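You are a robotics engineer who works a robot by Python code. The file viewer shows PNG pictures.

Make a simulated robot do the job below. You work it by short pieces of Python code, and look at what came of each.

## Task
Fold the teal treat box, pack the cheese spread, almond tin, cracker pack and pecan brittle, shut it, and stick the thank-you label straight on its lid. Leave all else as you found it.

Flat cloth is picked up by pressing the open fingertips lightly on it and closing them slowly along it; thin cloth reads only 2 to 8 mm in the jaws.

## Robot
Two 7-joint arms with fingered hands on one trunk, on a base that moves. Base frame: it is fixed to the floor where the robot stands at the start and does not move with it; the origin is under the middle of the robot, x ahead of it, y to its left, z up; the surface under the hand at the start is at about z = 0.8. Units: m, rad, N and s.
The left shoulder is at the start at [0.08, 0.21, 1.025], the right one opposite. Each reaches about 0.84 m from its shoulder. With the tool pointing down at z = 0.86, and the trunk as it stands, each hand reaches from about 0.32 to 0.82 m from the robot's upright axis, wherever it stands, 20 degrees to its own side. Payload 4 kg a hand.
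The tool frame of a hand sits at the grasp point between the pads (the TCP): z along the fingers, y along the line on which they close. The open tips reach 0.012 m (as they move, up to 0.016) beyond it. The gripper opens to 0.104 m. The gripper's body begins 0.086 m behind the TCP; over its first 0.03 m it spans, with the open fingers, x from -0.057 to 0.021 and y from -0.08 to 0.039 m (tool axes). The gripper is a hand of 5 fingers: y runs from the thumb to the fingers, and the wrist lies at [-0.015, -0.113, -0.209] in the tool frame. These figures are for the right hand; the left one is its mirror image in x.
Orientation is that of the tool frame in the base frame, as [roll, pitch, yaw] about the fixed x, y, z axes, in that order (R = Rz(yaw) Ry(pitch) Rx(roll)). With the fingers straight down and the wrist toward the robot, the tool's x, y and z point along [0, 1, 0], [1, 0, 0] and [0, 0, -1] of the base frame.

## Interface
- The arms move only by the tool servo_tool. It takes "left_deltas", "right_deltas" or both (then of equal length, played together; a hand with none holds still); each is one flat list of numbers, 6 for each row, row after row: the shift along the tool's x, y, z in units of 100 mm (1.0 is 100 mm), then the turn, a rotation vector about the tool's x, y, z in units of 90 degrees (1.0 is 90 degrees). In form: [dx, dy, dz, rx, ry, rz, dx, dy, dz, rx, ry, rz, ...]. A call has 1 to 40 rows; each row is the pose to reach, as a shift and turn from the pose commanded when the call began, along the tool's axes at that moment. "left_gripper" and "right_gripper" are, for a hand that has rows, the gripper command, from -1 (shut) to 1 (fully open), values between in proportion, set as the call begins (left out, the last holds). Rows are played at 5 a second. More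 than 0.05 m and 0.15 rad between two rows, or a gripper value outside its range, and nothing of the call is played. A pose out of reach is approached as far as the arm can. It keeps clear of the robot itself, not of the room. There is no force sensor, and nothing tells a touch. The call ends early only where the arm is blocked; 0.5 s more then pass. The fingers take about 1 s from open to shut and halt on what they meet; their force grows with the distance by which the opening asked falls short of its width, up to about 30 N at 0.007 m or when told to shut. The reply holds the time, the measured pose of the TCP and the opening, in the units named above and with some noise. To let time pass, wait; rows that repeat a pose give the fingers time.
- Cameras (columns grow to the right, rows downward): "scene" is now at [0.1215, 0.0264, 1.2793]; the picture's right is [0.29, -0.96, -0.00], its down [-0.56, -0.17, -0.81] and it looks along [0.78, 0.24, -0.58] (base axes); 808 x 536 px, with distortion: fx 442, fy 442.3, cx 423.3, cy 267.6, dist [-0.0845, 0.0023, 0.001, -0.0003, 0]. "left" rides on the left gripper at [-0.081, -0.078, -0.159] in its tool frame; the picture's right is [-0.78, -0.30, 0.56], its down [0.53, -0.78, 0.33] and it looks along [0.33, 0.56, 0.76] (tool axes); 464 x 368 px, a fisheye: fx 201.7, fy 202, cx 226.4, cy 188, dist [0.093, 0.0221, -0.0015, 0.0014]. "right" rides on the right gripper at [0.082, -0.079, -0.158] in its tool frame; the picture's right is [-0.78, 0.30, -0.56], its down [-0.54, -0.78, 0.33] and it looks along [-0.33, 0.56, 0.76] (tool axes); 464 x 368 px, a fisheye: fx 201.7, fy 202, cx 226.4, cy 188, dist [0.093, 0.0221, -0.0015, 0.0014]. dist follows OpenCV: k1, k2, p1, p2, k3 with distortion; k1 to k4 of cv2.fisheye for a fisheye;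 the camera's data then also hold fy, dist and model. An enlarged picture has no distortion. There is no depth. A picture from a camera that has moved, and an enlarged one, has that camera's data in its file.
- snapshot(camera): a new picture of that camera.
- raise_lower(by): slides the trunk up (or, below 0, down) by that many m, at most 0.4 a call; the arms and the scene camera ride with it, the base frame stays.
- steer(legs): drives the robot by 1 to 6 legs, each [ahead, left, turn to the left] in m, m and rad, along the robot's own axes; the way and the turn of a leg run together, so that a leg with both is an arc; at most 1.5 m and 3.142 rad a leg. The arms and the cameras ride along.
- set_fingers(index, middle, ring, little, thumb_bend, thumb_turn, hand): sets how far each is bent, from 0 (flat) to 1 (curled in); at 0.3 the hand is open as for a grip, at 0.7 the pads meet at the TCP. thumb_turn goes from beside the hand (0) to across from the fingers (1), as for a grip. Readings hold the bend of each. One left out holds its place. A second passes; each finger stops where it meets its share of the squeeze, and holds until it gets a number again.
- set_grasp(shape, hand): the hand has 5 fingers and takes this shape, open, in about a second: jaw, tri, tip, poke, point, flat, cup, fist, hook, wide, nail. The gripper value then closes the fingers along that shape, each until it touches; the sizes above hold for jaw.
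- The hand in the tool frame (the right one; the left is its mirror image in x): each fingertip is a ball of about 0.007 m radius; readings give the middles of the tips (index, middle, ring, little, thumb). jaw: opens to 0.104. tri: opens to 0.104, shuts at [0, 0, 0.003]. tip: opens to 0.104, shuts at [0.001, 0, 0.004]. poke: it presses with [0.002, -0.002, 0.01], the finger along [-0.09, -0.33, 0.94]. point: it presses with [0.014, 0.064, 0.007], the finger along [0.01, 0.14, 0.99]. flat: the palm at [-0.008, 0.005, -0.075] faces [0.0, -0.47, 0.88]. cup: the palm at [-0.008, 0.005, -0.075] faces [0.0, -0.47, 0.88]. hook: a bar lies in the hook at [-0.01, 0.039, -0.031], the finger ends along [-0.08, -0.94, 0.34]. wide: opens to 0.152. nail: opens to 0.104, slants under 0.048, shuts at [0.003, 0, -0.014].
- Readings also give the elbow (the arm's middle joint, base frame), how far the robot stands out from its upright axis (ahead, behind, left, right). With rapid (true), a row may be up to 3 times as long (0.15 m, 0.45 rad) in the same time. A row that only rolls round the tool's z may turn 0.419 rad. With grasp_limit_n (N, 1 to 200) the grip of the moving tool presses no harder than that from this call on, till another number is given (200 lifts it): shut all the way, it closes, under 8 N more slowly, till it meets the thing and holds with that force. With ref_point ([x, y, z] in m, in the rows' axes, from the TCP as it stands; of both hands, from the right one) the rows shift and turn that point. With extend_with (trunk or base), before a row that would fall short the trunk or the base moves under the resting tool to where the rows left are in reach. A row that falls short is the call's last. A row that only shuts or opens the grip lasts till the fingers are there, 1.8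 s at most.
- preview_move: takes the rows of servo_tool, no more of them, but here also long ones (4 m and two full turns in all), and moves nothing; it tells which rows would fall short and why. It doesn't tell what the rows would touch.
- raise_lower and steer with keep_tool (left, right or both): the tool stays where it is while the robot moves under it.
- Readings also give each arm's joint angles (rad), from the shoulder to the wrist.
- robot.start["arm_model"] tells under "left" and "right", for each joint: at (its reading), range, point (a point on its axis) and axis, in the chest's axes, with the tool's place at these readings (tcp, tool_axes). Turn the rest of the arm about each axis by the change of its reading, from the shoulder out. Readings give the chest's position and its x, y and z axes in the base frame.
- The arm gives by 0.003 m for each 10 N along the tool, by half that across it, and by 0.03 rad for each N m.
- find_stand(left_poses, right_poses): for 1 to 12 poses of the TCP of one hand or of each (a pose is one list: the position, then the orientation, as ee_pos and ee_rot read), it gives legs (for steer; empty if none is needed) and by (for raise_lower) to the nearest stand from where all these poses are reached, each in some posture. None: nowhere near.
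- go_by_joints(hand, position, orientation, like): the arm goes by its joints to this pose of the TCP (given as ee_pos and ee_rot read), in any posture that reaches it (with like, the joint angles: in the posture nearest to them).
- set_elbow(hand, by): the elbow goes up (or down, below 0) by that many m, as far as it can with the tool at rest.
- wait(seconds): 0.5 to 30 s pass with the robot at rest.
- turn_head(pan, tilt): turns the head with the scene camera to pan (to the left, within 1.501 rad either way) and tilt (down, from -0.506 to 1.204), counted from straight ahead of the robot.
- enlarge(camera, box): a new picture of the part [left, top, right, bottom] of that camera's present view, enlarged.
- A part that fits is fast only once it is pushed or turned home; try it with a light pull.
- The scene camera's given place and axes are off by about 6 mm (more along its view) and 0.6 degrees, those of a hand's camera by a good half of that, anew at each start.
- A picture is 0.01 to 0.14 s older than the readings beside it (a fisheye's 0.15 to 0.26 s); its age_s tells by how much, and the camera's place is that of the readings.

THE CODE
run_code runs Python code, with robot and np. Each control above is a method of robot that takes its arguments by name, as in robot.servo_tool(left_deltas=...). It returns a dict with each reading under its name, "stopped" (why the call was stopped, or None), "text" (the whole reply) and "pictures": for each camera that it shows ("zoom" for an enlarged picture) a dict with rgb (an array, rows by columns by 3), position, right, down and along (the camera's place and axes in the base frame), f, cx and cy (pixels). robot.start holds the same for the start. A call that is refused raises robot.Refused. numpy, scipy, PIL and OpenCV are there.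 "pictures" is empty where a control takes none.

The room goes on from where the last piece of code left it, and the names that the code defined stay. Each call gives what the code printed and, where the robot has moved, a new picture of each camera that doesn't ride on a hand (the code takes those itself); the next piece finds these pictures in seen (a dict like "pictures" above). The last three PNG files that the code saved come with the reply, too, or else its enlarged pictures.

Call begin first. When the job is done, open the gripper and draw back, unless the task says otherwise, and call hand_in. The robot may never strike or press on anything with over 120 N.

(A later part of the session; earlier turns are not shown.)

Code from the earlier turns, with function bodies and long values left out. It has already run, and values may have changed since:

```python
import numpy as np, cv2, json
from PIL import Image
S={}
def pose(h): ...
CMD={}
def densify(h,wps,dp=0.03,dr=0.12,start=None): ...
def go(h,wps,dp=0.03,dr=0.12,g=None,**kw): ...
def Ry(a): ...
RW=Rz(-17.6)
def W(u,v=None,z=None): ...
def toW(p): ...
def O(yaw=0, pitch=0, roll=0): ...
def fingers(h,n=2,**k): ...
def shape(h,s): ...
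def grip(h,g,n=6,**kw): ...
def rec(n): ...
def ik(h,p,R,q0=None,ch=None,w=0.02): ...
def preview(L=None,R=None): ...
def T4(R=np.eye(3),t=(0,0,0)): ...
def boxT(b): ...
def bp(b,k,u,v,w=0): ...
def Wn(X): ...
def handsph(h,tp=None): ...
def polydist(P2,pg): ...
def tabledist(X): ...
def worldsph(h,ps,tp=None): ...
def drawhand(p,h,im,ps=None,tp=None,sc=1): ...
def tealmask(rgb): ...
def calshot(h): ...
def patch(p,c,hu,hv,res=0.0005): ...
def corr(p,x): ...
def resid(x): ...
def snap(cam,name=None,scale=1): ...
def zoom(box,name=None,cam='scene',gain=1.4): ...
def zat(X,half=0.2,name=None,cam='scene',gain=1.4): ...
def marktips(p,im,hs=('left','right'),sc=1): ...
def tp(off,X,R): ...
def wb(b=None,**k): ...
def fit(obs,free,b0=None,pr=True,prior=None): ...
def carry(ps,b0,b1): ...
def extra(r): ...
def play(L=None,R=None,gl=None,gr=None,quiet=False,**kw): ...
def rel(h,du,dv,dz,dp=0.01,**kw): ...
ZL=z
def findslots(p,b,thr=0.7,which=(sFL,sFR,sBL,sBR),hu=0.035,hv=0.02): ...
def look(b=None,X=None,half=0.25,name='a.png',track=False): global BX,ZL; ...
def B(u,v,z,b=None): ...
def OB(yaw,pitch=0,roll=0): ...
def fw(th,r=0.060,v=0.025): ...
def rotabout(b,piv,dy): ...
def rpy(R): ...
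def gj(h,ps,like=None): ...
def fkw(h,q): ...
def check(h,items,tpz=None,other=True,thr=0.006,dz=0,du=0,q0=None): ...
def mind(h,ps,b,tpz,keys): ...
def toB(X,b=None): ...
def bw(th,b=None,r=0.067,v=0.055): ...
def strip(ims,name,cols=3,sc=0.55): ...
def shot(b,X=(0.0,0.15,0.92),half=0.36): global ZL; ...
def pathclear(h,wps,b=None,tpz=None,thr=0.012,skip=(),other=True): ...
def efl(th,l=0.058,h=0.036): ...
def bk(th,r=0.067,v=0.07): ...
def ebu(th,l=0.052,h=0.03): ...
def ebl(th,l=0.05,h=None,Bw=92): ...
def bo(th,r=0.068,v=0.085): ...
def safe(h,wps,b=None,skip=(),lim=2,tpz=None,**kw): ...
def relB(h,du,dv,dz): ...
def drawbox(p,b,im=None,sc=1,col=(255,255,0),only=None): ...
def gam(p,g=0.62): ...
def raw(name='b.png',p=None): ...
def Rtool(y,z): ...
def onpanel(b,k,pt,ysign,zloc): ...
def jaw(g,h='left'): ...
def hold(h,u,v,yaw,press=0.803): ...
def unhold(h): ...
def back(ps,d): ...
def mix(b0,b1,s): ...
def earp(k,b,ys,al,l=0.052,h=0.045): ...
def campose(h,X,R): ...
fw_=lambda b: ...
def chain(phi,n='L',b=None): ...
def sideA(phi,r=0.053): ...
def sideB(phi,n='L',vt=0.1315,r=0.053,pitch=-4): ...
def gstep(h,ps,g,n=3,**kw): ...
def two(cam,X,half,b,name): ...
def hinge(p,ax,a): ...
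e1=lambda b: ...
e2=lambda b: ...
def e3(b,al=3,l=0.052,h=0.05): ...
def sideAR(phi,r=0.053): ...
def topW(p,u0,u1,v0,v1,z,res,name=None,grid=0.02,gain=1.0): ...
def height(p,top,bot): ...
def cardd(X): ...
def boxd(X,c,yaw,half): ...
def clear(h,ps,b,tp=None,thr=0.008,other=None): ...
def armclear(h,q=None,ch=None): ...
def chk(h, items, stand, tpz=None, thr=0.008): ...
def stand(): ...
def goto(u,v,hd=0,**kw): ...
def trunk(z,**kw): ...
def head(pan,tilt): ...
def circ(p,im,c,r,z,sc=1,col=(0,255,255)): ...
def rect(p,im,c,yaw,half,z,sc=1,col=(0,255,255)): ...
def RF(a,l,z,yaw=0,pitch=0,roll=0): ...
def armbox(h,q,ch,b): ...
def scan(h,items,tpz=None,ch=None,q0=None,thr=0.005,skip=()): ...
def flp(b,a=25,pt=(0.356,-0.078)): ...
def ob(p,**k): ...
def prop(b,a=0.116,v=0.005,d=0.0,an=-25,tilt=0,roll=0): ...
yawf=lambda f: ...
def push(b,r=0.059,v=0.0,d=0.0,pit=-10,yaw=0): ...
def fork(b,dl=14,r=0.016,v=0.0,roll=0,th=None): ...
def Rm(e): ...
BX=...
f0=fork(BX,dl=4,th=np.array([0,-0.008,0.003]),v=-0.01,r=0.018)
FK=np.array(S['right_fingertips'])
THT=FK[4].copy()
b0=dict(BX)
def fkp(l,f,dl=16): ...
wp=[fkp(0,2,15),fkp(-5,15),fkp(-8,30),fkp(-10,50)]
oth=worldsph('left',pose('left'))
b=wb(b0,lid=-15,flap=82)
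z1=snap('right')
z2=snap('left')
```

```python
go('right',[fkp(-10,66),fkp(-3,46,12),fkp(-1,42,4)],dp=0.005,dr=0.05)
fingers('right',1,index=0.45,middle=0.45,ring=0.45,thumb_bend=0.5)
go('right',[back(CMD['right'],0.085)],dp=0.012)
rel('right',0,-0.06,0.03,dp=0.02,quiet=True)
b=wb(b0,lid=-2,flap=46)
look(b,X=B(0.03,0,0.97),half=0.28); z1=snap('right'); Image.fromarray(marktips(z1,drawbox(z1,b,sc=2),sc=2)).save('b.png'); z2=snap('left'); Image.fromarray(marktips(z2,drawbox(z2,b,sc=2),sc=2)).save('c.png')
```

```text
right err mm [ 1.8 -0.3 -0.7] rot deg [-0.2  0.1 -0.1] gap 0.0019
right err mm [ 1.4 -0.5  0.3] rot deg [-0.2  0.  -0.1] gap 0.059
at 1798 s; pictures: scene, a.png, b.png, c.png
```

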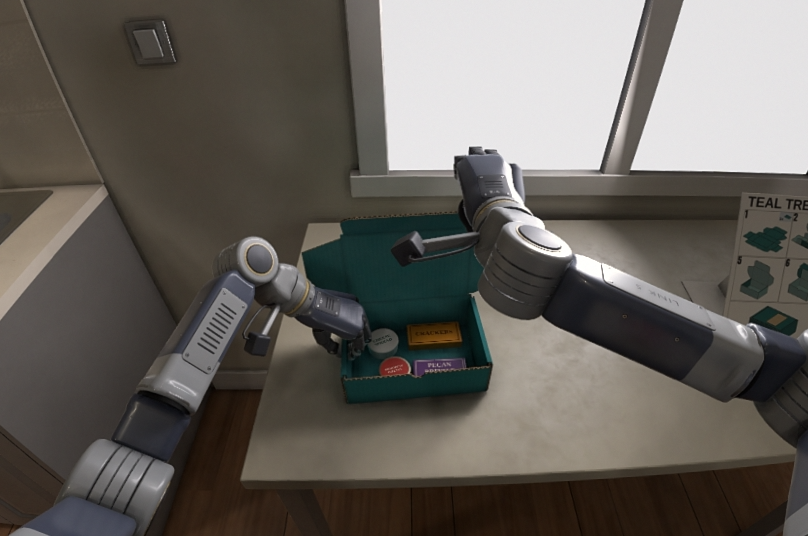

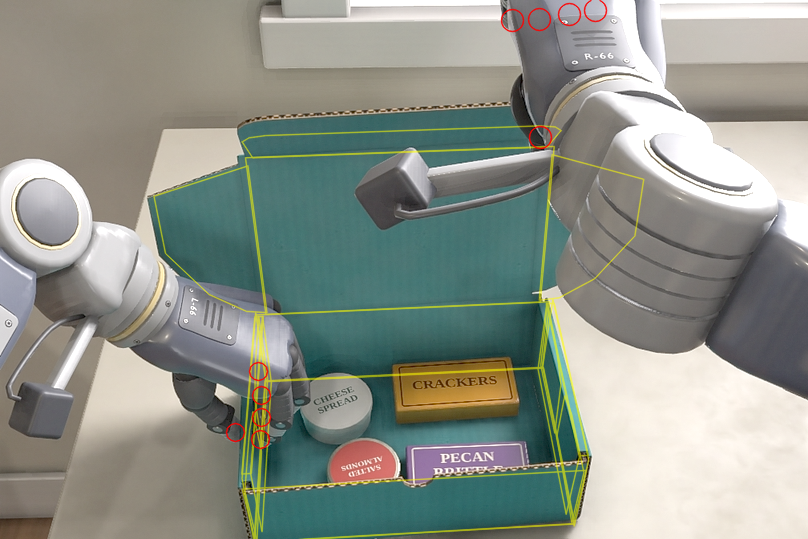

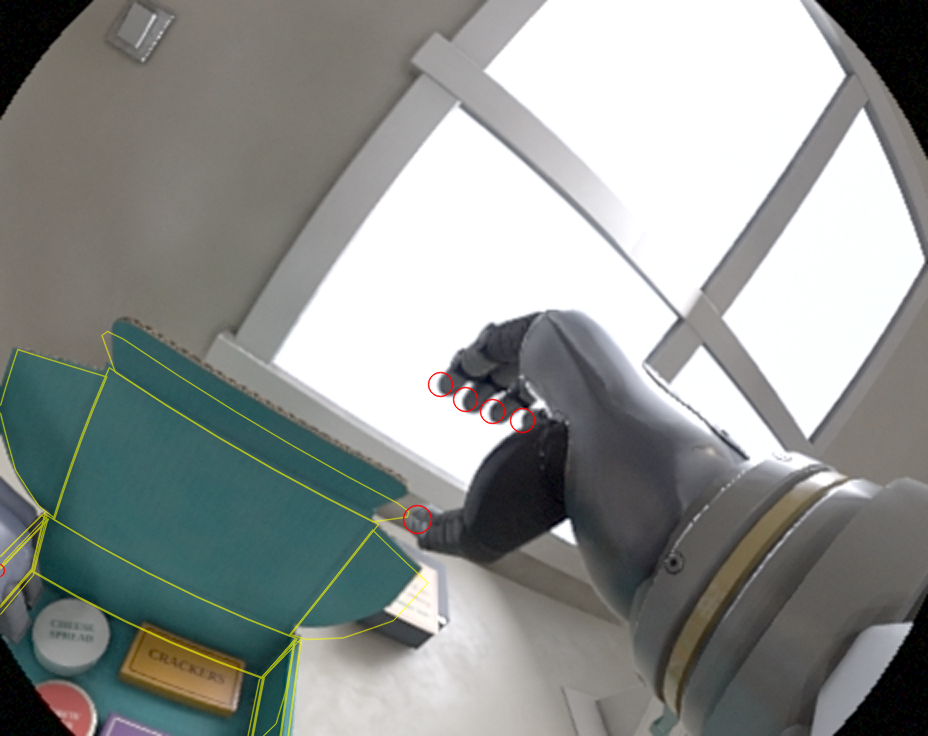

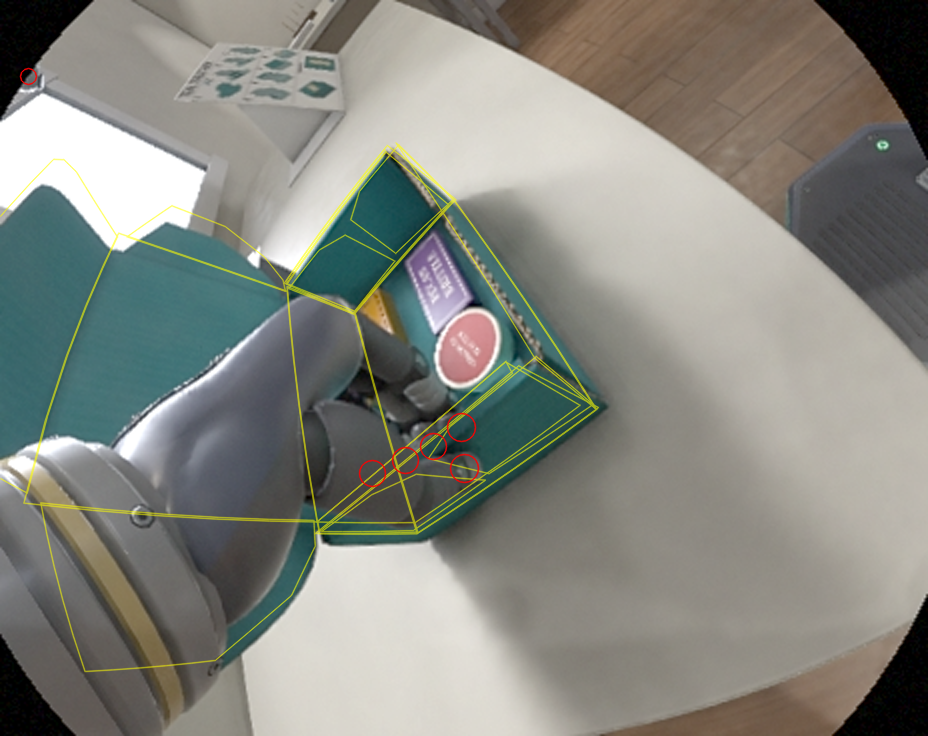

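```python
BX=fit(ob(ZL,FtL=(243,490),FtR=(586,463),FbR=(575,517),wL1=(149,196),lL=(239,156),ftip=(300,113),ftip_=(500,103))+ob(z1,wL1=(16/2,349/2),ftip=(200/2,358/2),ftip_=(340/2,441/2),lL=(104/2,368/2),lR=(376/2,516/2),wR1=(422/2,567/2))+ob(z2,ftR=(33/2,187/2),lR=(119/2,250/2),wR1=(165/2,223/2),FtR=(393/2,150/2)),['u','v','yaw','lid','F','flap'],b)
Image.fromarray(marktips(ZL,drawbox(ZL,BX))).save('a.png'); Image.fromarray(marktips(z1,drawbox(z1,BX,sc=2),sc=2)).save('b.png')
```

```text
{'u': 0.0965, 'v': -0.0272, 'yaw': 2.6365, 'lid': -3.2457, 'F': 84.4181, 'flap': 39.2731} res [ 1.  1.  1. -1. -1.  1. -1. -1.  0. -1.  0.  1. -1. -2. -1. -1.  1. -3. -2. -2. -0.  1.  1. -3. -3. -2.  0. -2. -2. -1.]
at 1798 s; pictures: a.png, b.png
```

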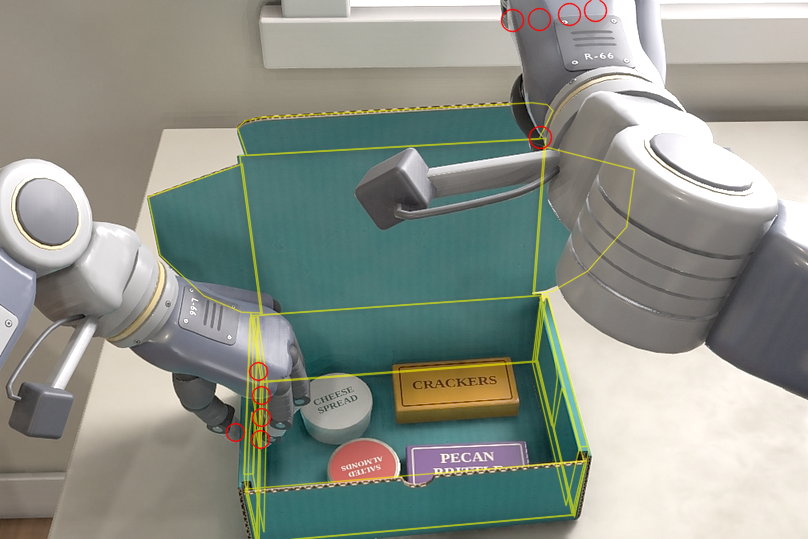

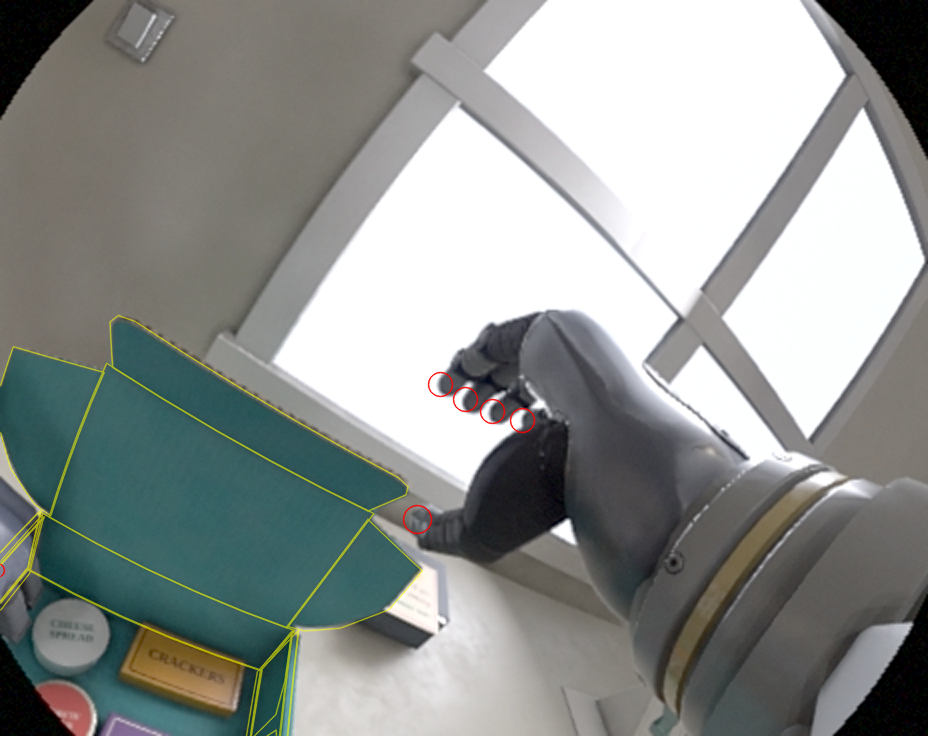

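```python
b0=dict(BX)
def edgep(b,pit,r=0.059,v=-0.015): return tp(np.array([0,0,0.0035]),bp(b,'flap',0.304+r,v,0),O(b['yaw'],pit))
shape('right','jaw'); grip('right',-0.25,n=4)
e0=edgep(b0,-34)
safe('right',[back(e0,0.05),e0],dp=0.01)
grip('right',-1,n=7,grasp_limit_n=25); print(S['right_finger_gap'],S['right_fingertips'])
wp=[edgep(wb(b0,lid=l,flap=f),p_) for l,f,p_ in [(-5,45,-38),(-7,55,-45),(-8,65,-52),(-8,75,-58),(-8,85,-64),(-8,95,-70),(-8,106,-74)]]
print(pathclear('right',wp,skip=('flap',),thr=0.03)); print(preview(R=densify('right',wp))[:100])
go('right',wp[:5],dp=0.004,dr=0.04)
b=wb(b0,lid=-8,flap=85)
look(b,X=B(0.03,0,0.97),half=0.28); z1=snap('right'); Image.fromarray(marktips(z1,drawbox(z1,b,sc=2),sc=2)).save('b.png'); print(S['right_fingertips'])
```

```text
right err mm [ 3.9  3.  -0.6] rot deg [-0.   0.2  0.1] gap 0.0382
0.0 [[0.0027, 0.0036, 0.0029], [-0.011, 0.0044, 0.0031], [-0.0279, 0.0043, 0.0006], [-0.0433, 0.0043, -0.0116], [-0.001, -0.0077, 0.0014]]
{}
every row is in reach
right fingertips at the last pose, as now bent (base frame): [[0.999, 0.111, 1
right err mm [0.2 2.2 4.1] rot deg [-0.7 -0.4  0.1] gap 0.0
[[0.0027, 0.0036, 0.0029], [-0.011, 0.0044, 0.0031], [-0.0279, 0.0043, 0.0006], [-0.0429, 0.0029, -0.0119], [-0.001, -0.0077, 0.0014]]
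at 1812 s; pictures: scene, a.png, b.png
```

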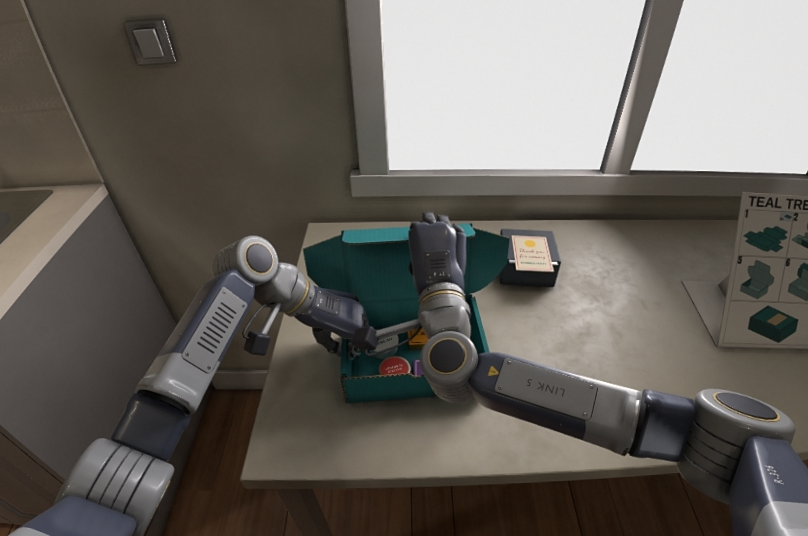

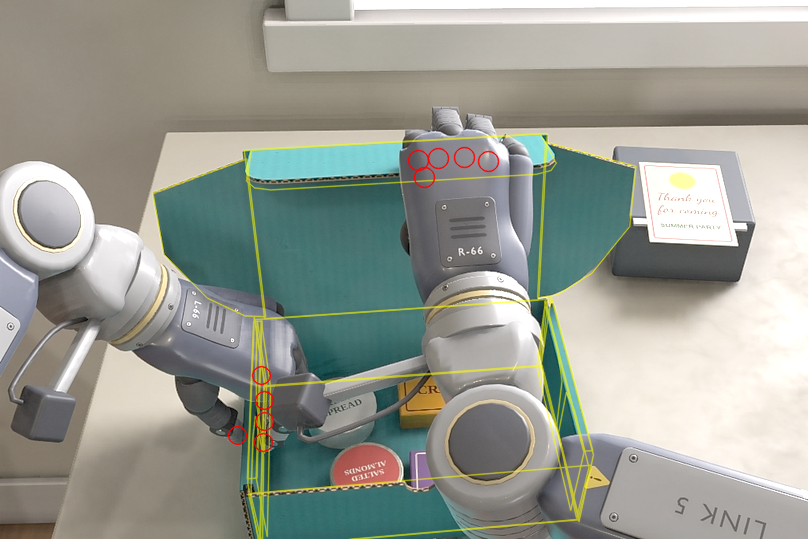

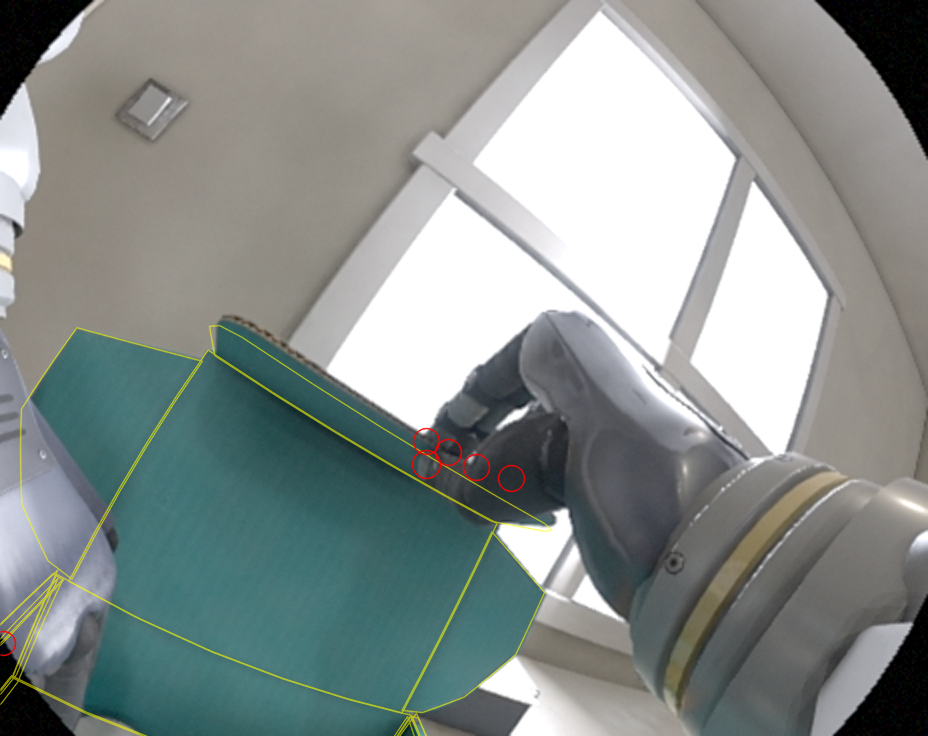

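```python
go('right',[wp[5],edgep(wb(b0,lid=-8,flap=107),-75)],dp=0.004,dr=0.04)
b=wb(b0,lid=-8,flap=103)
z1=snap('right'); Image.fromarray(marktips(z1,drawbox(z1,b,sc=2),sc=2)).save('b.png')
go('right',[edgep(wb(b0,lid=-7,flap=92),-68),edgep(wb(b0,lid=-5,flap=76),-62)],dp=0.004,dr=0.04)
grip('right',-0.2,n=5)
go('right',[back(CMD['right'],0.05)],dp=0.012)
safe('right',[(W(B(-0.10,-0.26,1.08)),O(30,-20))],quiet=True)
b=wb(b0,lid=-3,flap=68)
look(b,X=B(0.03,0,0.97),half=0.28); z1=snap('right'); Image.fromarray(marktips(z1,drawbox(z1,b,sc=2),sc=2)).save('c.png'); z2=snap('left')
```

```text
right err mm [-1.   2.7  4.4] rot deg [-0.1 -0.5  0.2] gap 0.0
right err mm [1.6 2.3 0.5] rot deg [-0.5  0.2  0.2] gap 0.0
right err mm [2.  2.6 0.9] rot deg [-0.2  0.2  0.2] gap 0.0405
at 1825 s; pictures: scene, b.png, a.png, c.png
```

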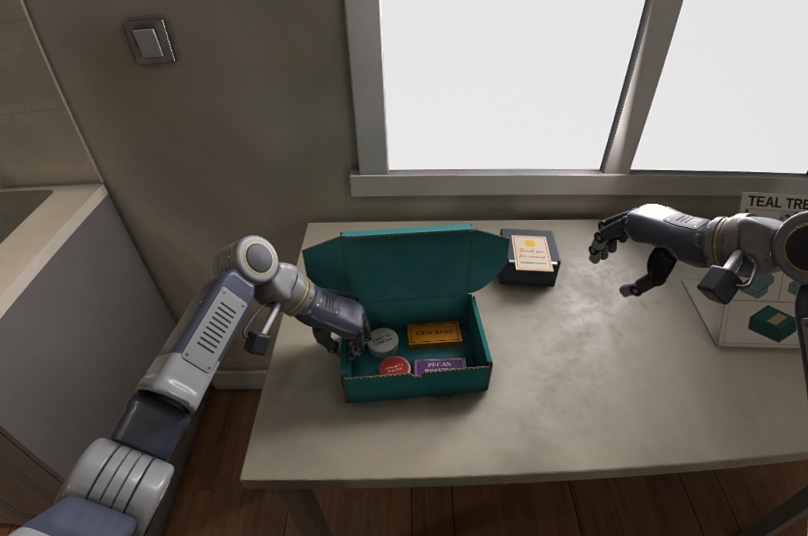

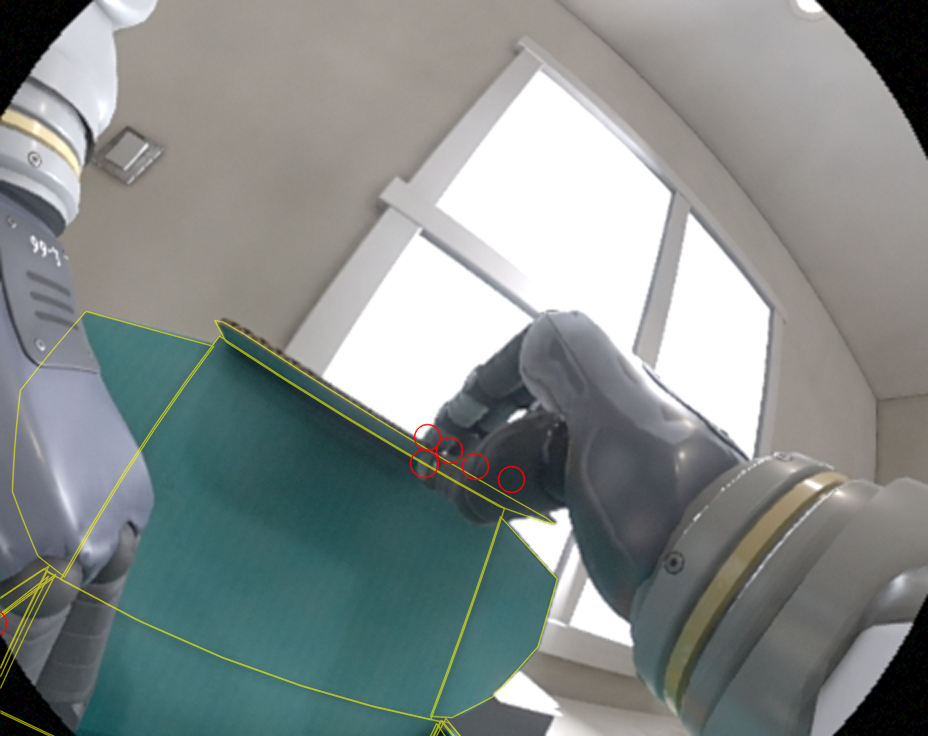

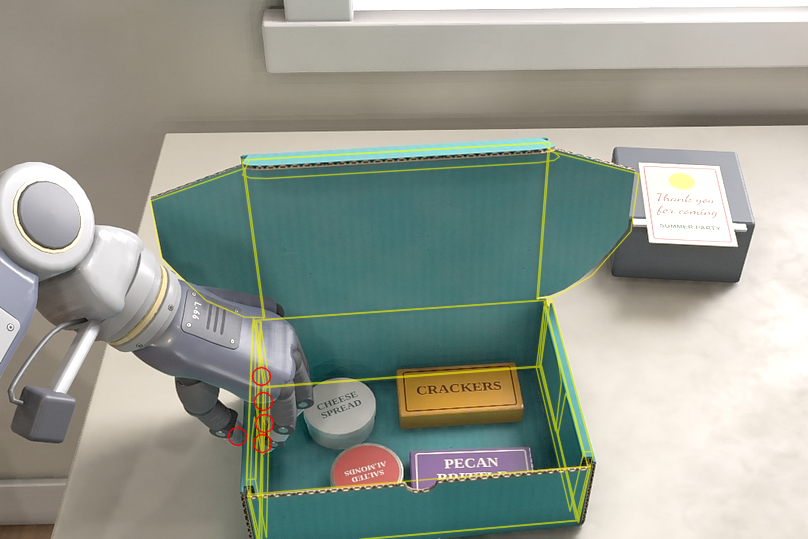

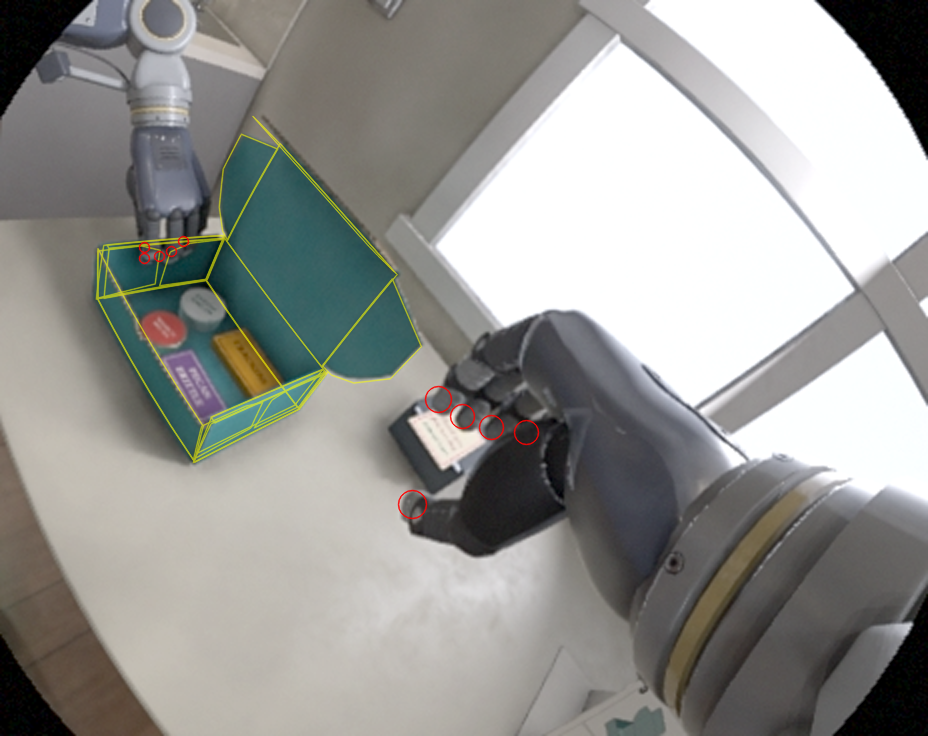

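```python
BX=fit(ob(ZL,FtL=(245,494),FtR=(591,467),FbR=(580,523),wL1=(151,201),wR1=(637,172),wR2=(631,225),lL=(243,157),lR=(548,140),ftip=(300,163),ftip_=(500,152))+ob(z1,ftL=(264/2,117/2),wR1=(423/2,344/2),lR=(399/2,273/2),wR2=(393/2,377/2),FbR=(195/2,461/2)),['u','v','yaw','lid','F','flap'],b)
def wfork(b,k,dl=16,r=0.015,a=0.097,tilt=0,th=None):
    s=1 if k=='wL' else -1; T=boxT(b)[k]; er=s*T[:3,1]; n=T[:3,2]; d=np.radians(dl)
    z=-(np.cos(d)*er+np.sin(d)*n); y=-np.cos(d)*n+np.sin(d)*er
    R=Rtool(y,z)@Ry(s*tilt); t=np.array(THT if th is None else th)*[-s,1,1]
    return tp(t,bp(b,k,0.155+a,s*(0.11+r),0.0095),R)
def wpin(b,k,rot,r=0.056,a=0.097,tilt=0):
    s=1 if k=='wL' else -1; T=boxT(wb(b,**{k:rot}))[k]; er=s*T[:3,1]; n=T[:3,2]
    return tp(np.array([0,0,0.0035]),bp(b,k,0.155+a,s*(0.11+r),0),Rtool(-n,-er)@Ry(s*tilt))
oth=worldsph('left',pose('left'))
for tilt in (0,15):
    its=[(w,wfork(wb(wR=w),'wR',tilt=tilt),wb(wR=w)) for w in (0,25,50,62,72)]+[(('pin',w),wpin(wb(wR=w),'wR',ro,tilt=tilt),wb(wR=w)) for w,ro in ((30,30),(65,50),(100,68))]
    print('tilt',tilt,(RW.T@its[0][1][1]).round(2)[:,2]); scan('right',its,FK,thr=0.015,skip=('-wR','t-lid'),q0=[0.5,0.7,-0.5,1.2,1.7,-0.9,0.3])
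    print([{k:v for k,v in clear('right',ps,b,FK,0,oth).items() if 'other' in k} for _,ps,b in its])
```

```text
{'u': 0.0968, 'v': -0.0276, 'yaw': 2.6724, 'lid': -4.0831, 'F': 84.9258, 'flap': 65.0626} res [ 3.  1.  0. -1. -2. -0. -0. -3.  1. -2. -1.  3. -1.  0.  1. -0. -0.  0. -1. -1. -0.  1. -1.  0. -1.  0. -2.  0.]
tilt 0 [ 0.23  0.97 -0.03]
  0 ik 0.000 [ 0.3  0.8 -0.4  0.7  1.8 -0.8 -0. ] elb [-0.27 -0.29  0.99] tab 0.122 box 0.149 {}
  25 ik 0.000 [ 0.3  0.5 -0.5  1.2  1.1 -0.2  0.7] elb [-0.34 -0.27  0.95] tab 0.118 box 0.099 {}
  50 ik 0.000 [-1.   0.7  1.3  1.3  0.  -0.1  0.9] elb [-0.35 -0.06  0.99] tab 0.131 box 0.083 {}
  62 ik 0.000 [-1.1  0.8  1.4  1.2  0.6  0.2  0.2] elb [-0.35 -0.02  1.01] tab 0.13 box 0.078 {}
  72 ik 0.000 [-0.9  0.7  0.9  1.   1.1  0.7 -0.1] elb [-0.35 -0.07  0.98] tab 0.128 box 0.069 {}
  ('pin', 30) ik 0.000 [-0.1  0.6  0.5  1.1  1.2 -0.8  0.2] elb [-0.31 -0.2   0.96] tab 0.12 box 0.154 {}
  ('pin', 65) ik 0.000 [-0.2  0.3  0.2  1.4  0.5 -0.3  1. ] elb [-0.39 -0.2   0.93] tab 0.125 box 0.122 {}
  ('pin', 100) ik 0.000 [-1.2  0.7  1.5  1.4 -0.2 -0.1  1. ] elb [-0.39 -0.03  0.99] tab 0.138 box 0.116 {}
[{}, {}, {}, {}, {}, {}, {}, {}]
tilt 15 [ 0.19  0.94 -0.28]
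  0 ik 0.000 [ 0.4  0.8 -0.5  0.8  1.5 -0.8  0.2] elb [-0.27 -0.32  1.01] tab 0.163 box 0.158 {}
  25 ik 0.000 [ 0.3  0.6 -0.5  1.3  0.5 -0.5  1.2] elb [-0.32 -0.28  0.96] tab 0.148 box 0.136 {}
  50 ik 0.000 [-0.   0.5 -0.4  1.4 -0.6 -0.8  2.2] elb [-0.33 -0.23  0.95] tab 0.15 box 0.126 {}
  62 ik 0.000 [ 0.   0.6 -0.7  1.3 -0.7 -1.1  2.5] elb [-0.29 -0.24  0.97] tab 0.153 box 0.122 {}
  72 ik 0.000 [-0.   0.8 -0.9  1.1 -0.7 -1.4  2.8] elb [-0.25 -0.24  1.  ] tab 0.162 box 0.116 {}
  ('pin', 30) ik 0.000 [ 0.8  1.3 -1.9  1.2  1.3  0.1  1.7] elb [-0.27 -0.45  1.16] tab 0.186 box 0.178 {}
  ('pin', 65) ik 0.000 [ 0.4  0.4 -0.6  1.5  0.1 -0.6  1.6] elb [-0.36 -0.28  0.94] tab 0.159 box 0.157 {}
  ('pin', 100) ik 0.000 [ 0.1  0.4 -0.6  1.5 -0.6 -0.9  2.3] elb [-0.34 -0.25  0.94] tab 0.162 box 0.152 {}
[{}, {}, {}, {}, {}, {}, {}, {}]
at 1825 s; pictures: none, as the robot has not moved
```

```python
b0=dict(BX); AW=0.088
grip('right',-0.1,n=4)
f0=wfork(b0,'wR',dl=4,r=0.017,a=AW,tilt=15,th=np.array([0.002,-0.008,0.003]))
safe('right',[back(f0,0.10)],quiet=True); print(S['right_joint angles'])
safe('right',[f0],dp=0.01)
fingers('right',2,index=0.6,middle=0.6,ring=0.6,little=0.45,thumb_bend=0.72)
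FK=np.array(S['right_fingertips']); print(FK)
look(X=B(0.03,-0.05,0.95),half=0.26); z1=snap('right'); Image.fromarray(marktips(z1,drawbox(z1,BX,sc=2),sc=2)).save('b.png')
```

```text
[0.38, 1.237, -0.387, 0.096, 1.738, -1.234, -0.257]
right err mm [3.2 2.2 0.8] rot deg [-0.2 -0.2  0.4] gap 0.0456
[[ 0.0063  0.02    0.0042]
 [-0.0114  0.0201  0.0039]
 [-0.0274  0.0212  0.0003]
 [-0.0425  0.0418 -0.0117]
 [ 0.0035 -0.0052  0.0024]]
at 1834 s; pictures: scene, a.png, b.png
```

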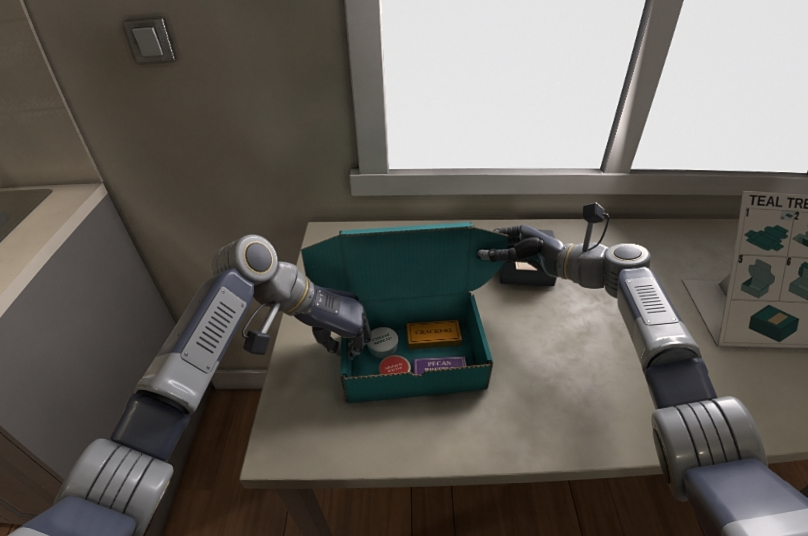

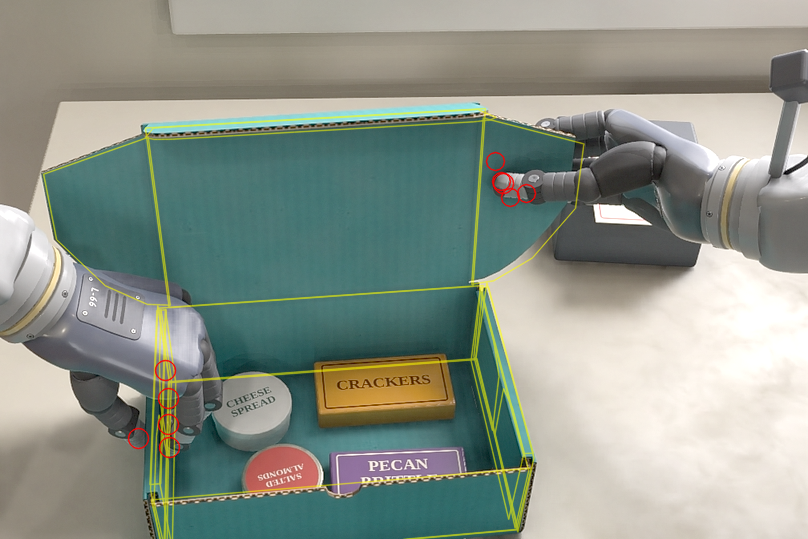

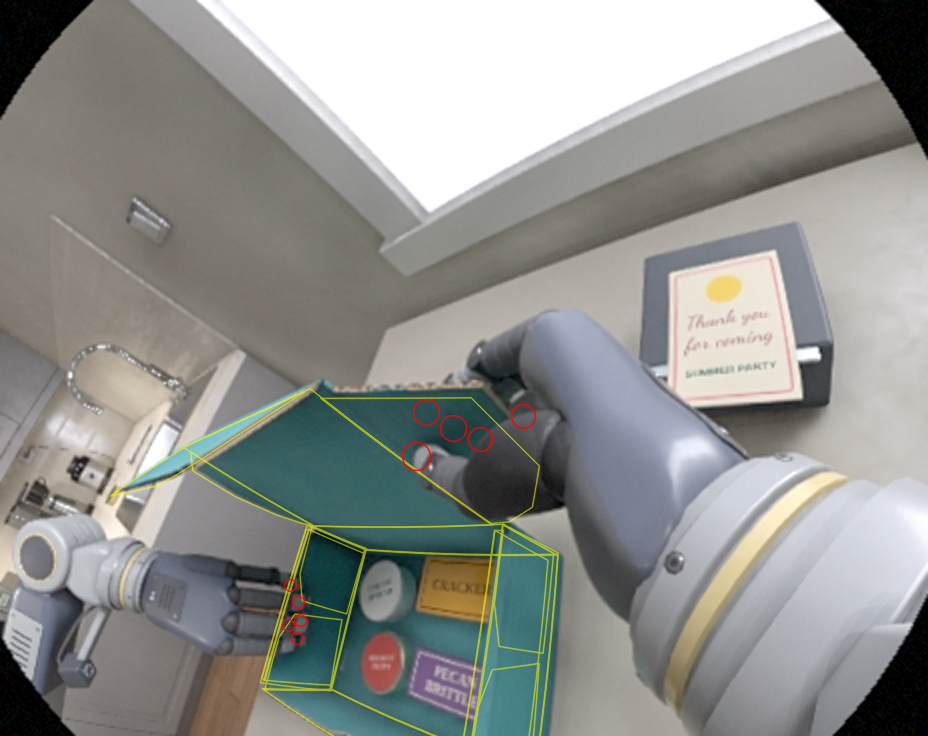

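```python
THT=FK[4].copy()
def wf(w,dl=18,l=-4): return wfork(wb(b0,wR=w,lid=l),'wR',dl=dl,r=0.014,a=AW,tilt=15)
wp=[wf(0,15),wf(15),wf(30),wf(45),wf(60),wf(72)]
print(preview(R=densify('right',wp,0.03,0.1))[:120])
go('right',wp[:4],dp=0.005,dr=0.05)
print(S['right_joint angles'])
go('right',wp[4:],dp=0.005,dr=0.05)
b=wb(b0,wR=68)
look(b,X=B(0.03,-0.02,0.95),half=0.26); z1=snap('right'); Image.fromarray(marktips(z1,drawbox(z1,b,sc=2),sc=2)).save('b.png'); print(S['right_joint angles'],S['right_fingertips'])
```

```text
every row is in reach
right fingertips at the last pose, as now bent (base frame): [[0.995, -0.011, 0.973], [0.989, -0.0
right err mm [1.7 2.6 1.8] rot deg [0.1 0.2 0.5] gap 0.0083
[-0.089, 0.468, -0.209, 1.354, -0.517, -0.668, 2.019]
right err mm [2.3 2.1 1.5] rot deg [-0.1 -0.2 -0. ] gap 0.0069
[-0.377, 0.642, -0.183, 1.08, -1.086, -1.18, 2.635] [[0.0051, 0.0192, 0.0038], [-0.0114, 0.0201, 0.0039], [-0.0274, 0.0212, 0.0003], [-0.0425, 0.0418, -0.0117], [0.0019, -0.0037, -0.0011]]
at 1843 s; pictures: scene, a.png, b.png
```

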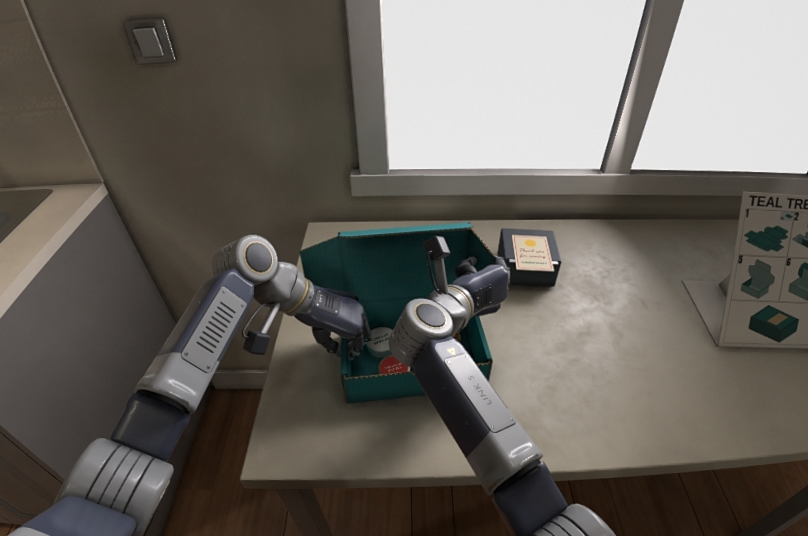

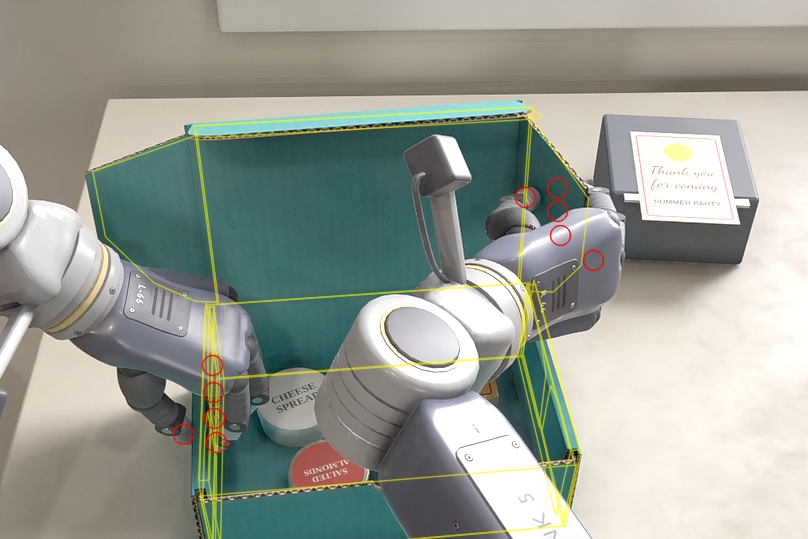

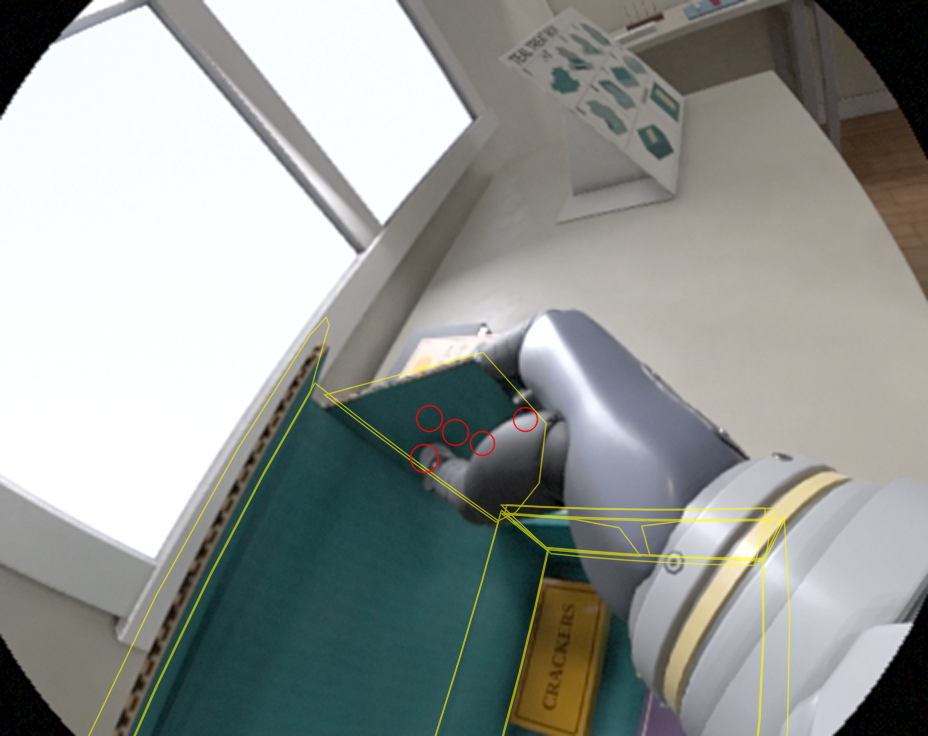

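```python
oth=worldsph('left',pose('left'))
for w in (80,88,95,102):
    ps=wf(w); print(w,toB(toW(ps[0]+ps[1]@np.array([-0.015,-0.113,-0.209])))[0].round(3),{k:v for k,v in clear('right',ps,wb(b0,wR=w),None,0.03,oth).items() if 'wR' not in k and 't-lid' not in k}, preview(R=densify('right',[wf(x) for x in range(76,w+1,2)],0.03,0.1))[:150].split('\n')[0])
    P=worldsph('right',ps); print('  min other',round((np.linalg.norm(P[0][:,None]-oth[0],axis=-1)-P[1][:,None]-oth[1]).min(),3))
```

```text
80 [-0.115  0.033  1.026] {'m-lid': 21, 'i-lid': 17, 'r-lid': 27} every row is in reach
  min other 0.065
88 [-0.094  0.06   1.024] {'m-lid': 21, 'i-lid': 18, 'r-lid': 27} every row is in reach
  min other 0.037
95 [-0.072  0.082  1.022] {'m-lid': 21, 'i-lid': 18, 'r-lid': 28, 'cam-flap': 26, 'wrist-other.palm': 14} every row is in reach
  min other 0.014
102 [-0.047  0.1    1.019] {'m-lid': 21, 'i-lid': 18, 'r-lid': 28, 'cam-flap': 12, 'wrist-other.palm': -5} right hand would fall short: row 12, 13, 14 (row 12: joint 7 at its end (1 is at the shoulder); short by 0.002 m and 0.052 rad; the last pose is in re
  min other -0.005
at 1843 s; pictures: scene
```

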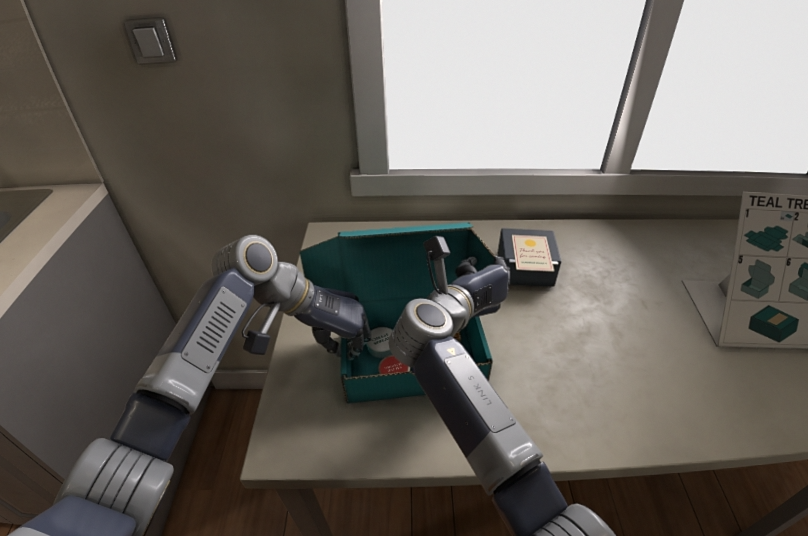

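```python
go('right',[wf(80),wf(89)],dp=0.005,dr=0.04)
b=wb(b0,wR=85); z1=snap('right'); Image.fromarray(marktips(z1,drawbox(z1,b,sc=2),sc=2)).save('b.png')
go('right',[wf(75),wf(60),wf(50,12),wf(50,4)],dp=0.005,dr=0.05)
fingers('right',1,index=0.45,middle=0.45,ring=0.45,thumb_bend=0.5)
go('right',[back(CMD['right'],0.085)],dp=0.012)
safe('right',[(W(B(-0.08,-0.27,1.03)),O(45,-10))],quiet=True)
b=wb(b0,wR=48)
look(b,X=B(0.03,-0.02,0.95),half=0.26); z1=snap('right'); Image.fromarray(marktips(z1,drawbox(z1,b,sc=2),sc=2)).save('c.png'); print(S['right_joint angles'])
```

```text
right err mm [0.8 2.9 1.6] rot deg [-0.2  0.2  0.2] gap 0.0059
right err mm [1.8 1.2 0.4] rot deg [-0.4  0.1 -0.1] gap 0.0072
right err mm [0.4 1.7 2.7] rot deg [-0.4  0.1 -0.1] gap 0.0588
[0.784, 0.963, -0.604, 1.391, 1.201, -1.571, -0.696]
at 1856 s; pictures: scene, b.png, a.png, c.png
```

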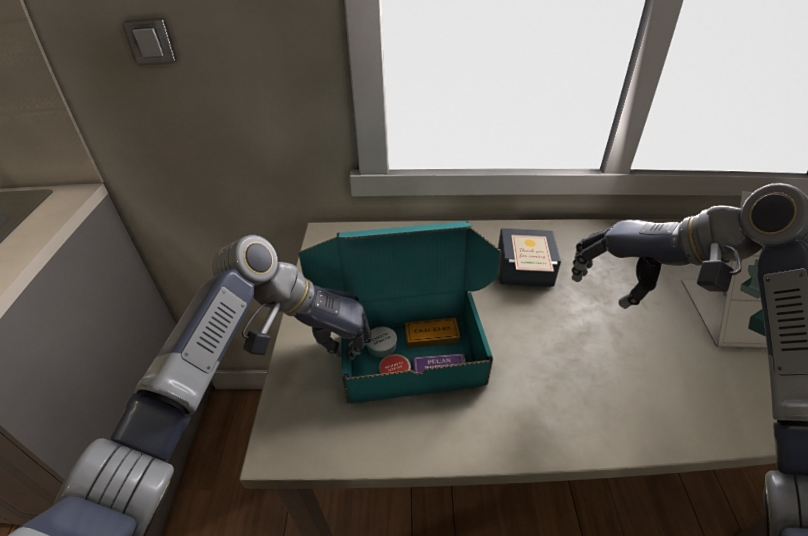

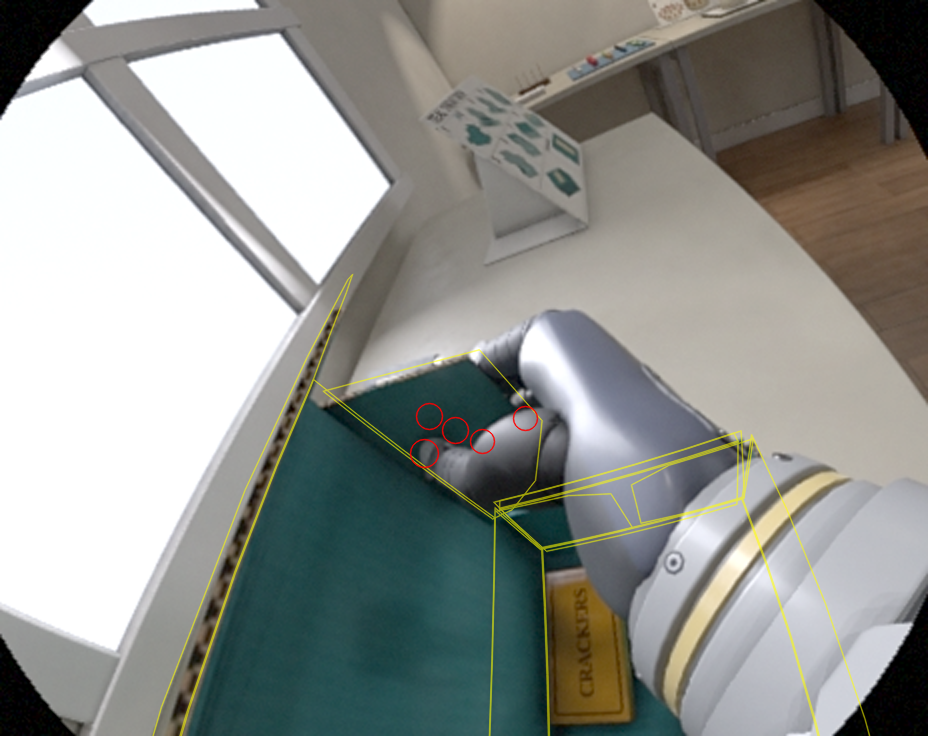

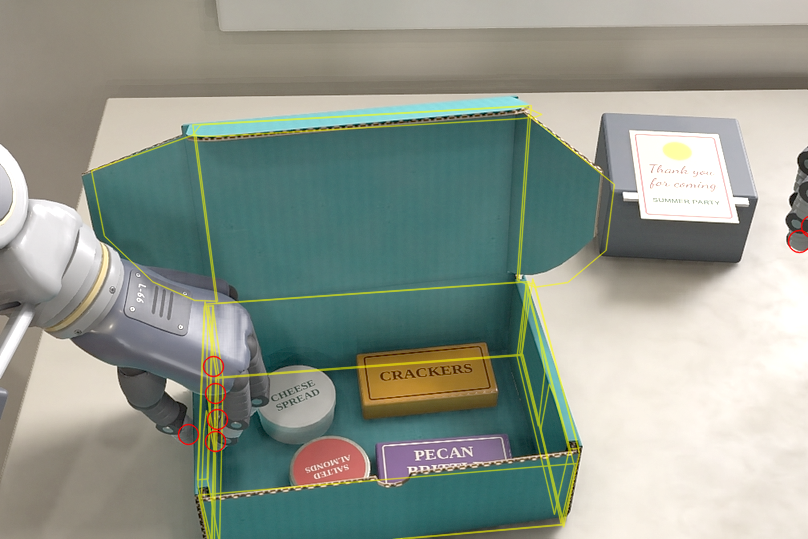

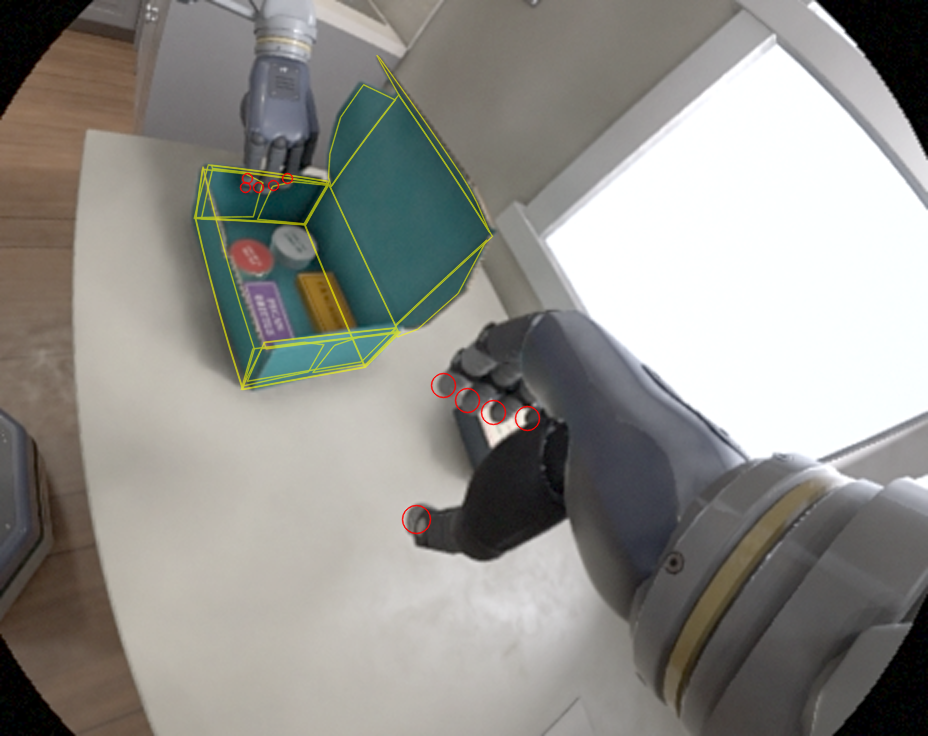

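```python
grip('left',-0.35,n=5)
go('left',[back(CMD['left'],0.07)],dp=0.012,quiet=True)
safe('left',[(W(B(-0.08,0.27,1.02)),OB(-45,-10))],quiet=True)
head(0.0,0.75)
look(b,X=B(0.0,0.0,0.92),half=0.26); raw('b.png'); z1=snap('right'); z2=snap('left'); Image.fromarray(marktips(z2,drawbox(z2,b,sc=2),sc=2)).save('c.png')
```

```text
at 1864 s; pictures: scene, a.png, b.png, c.png
```

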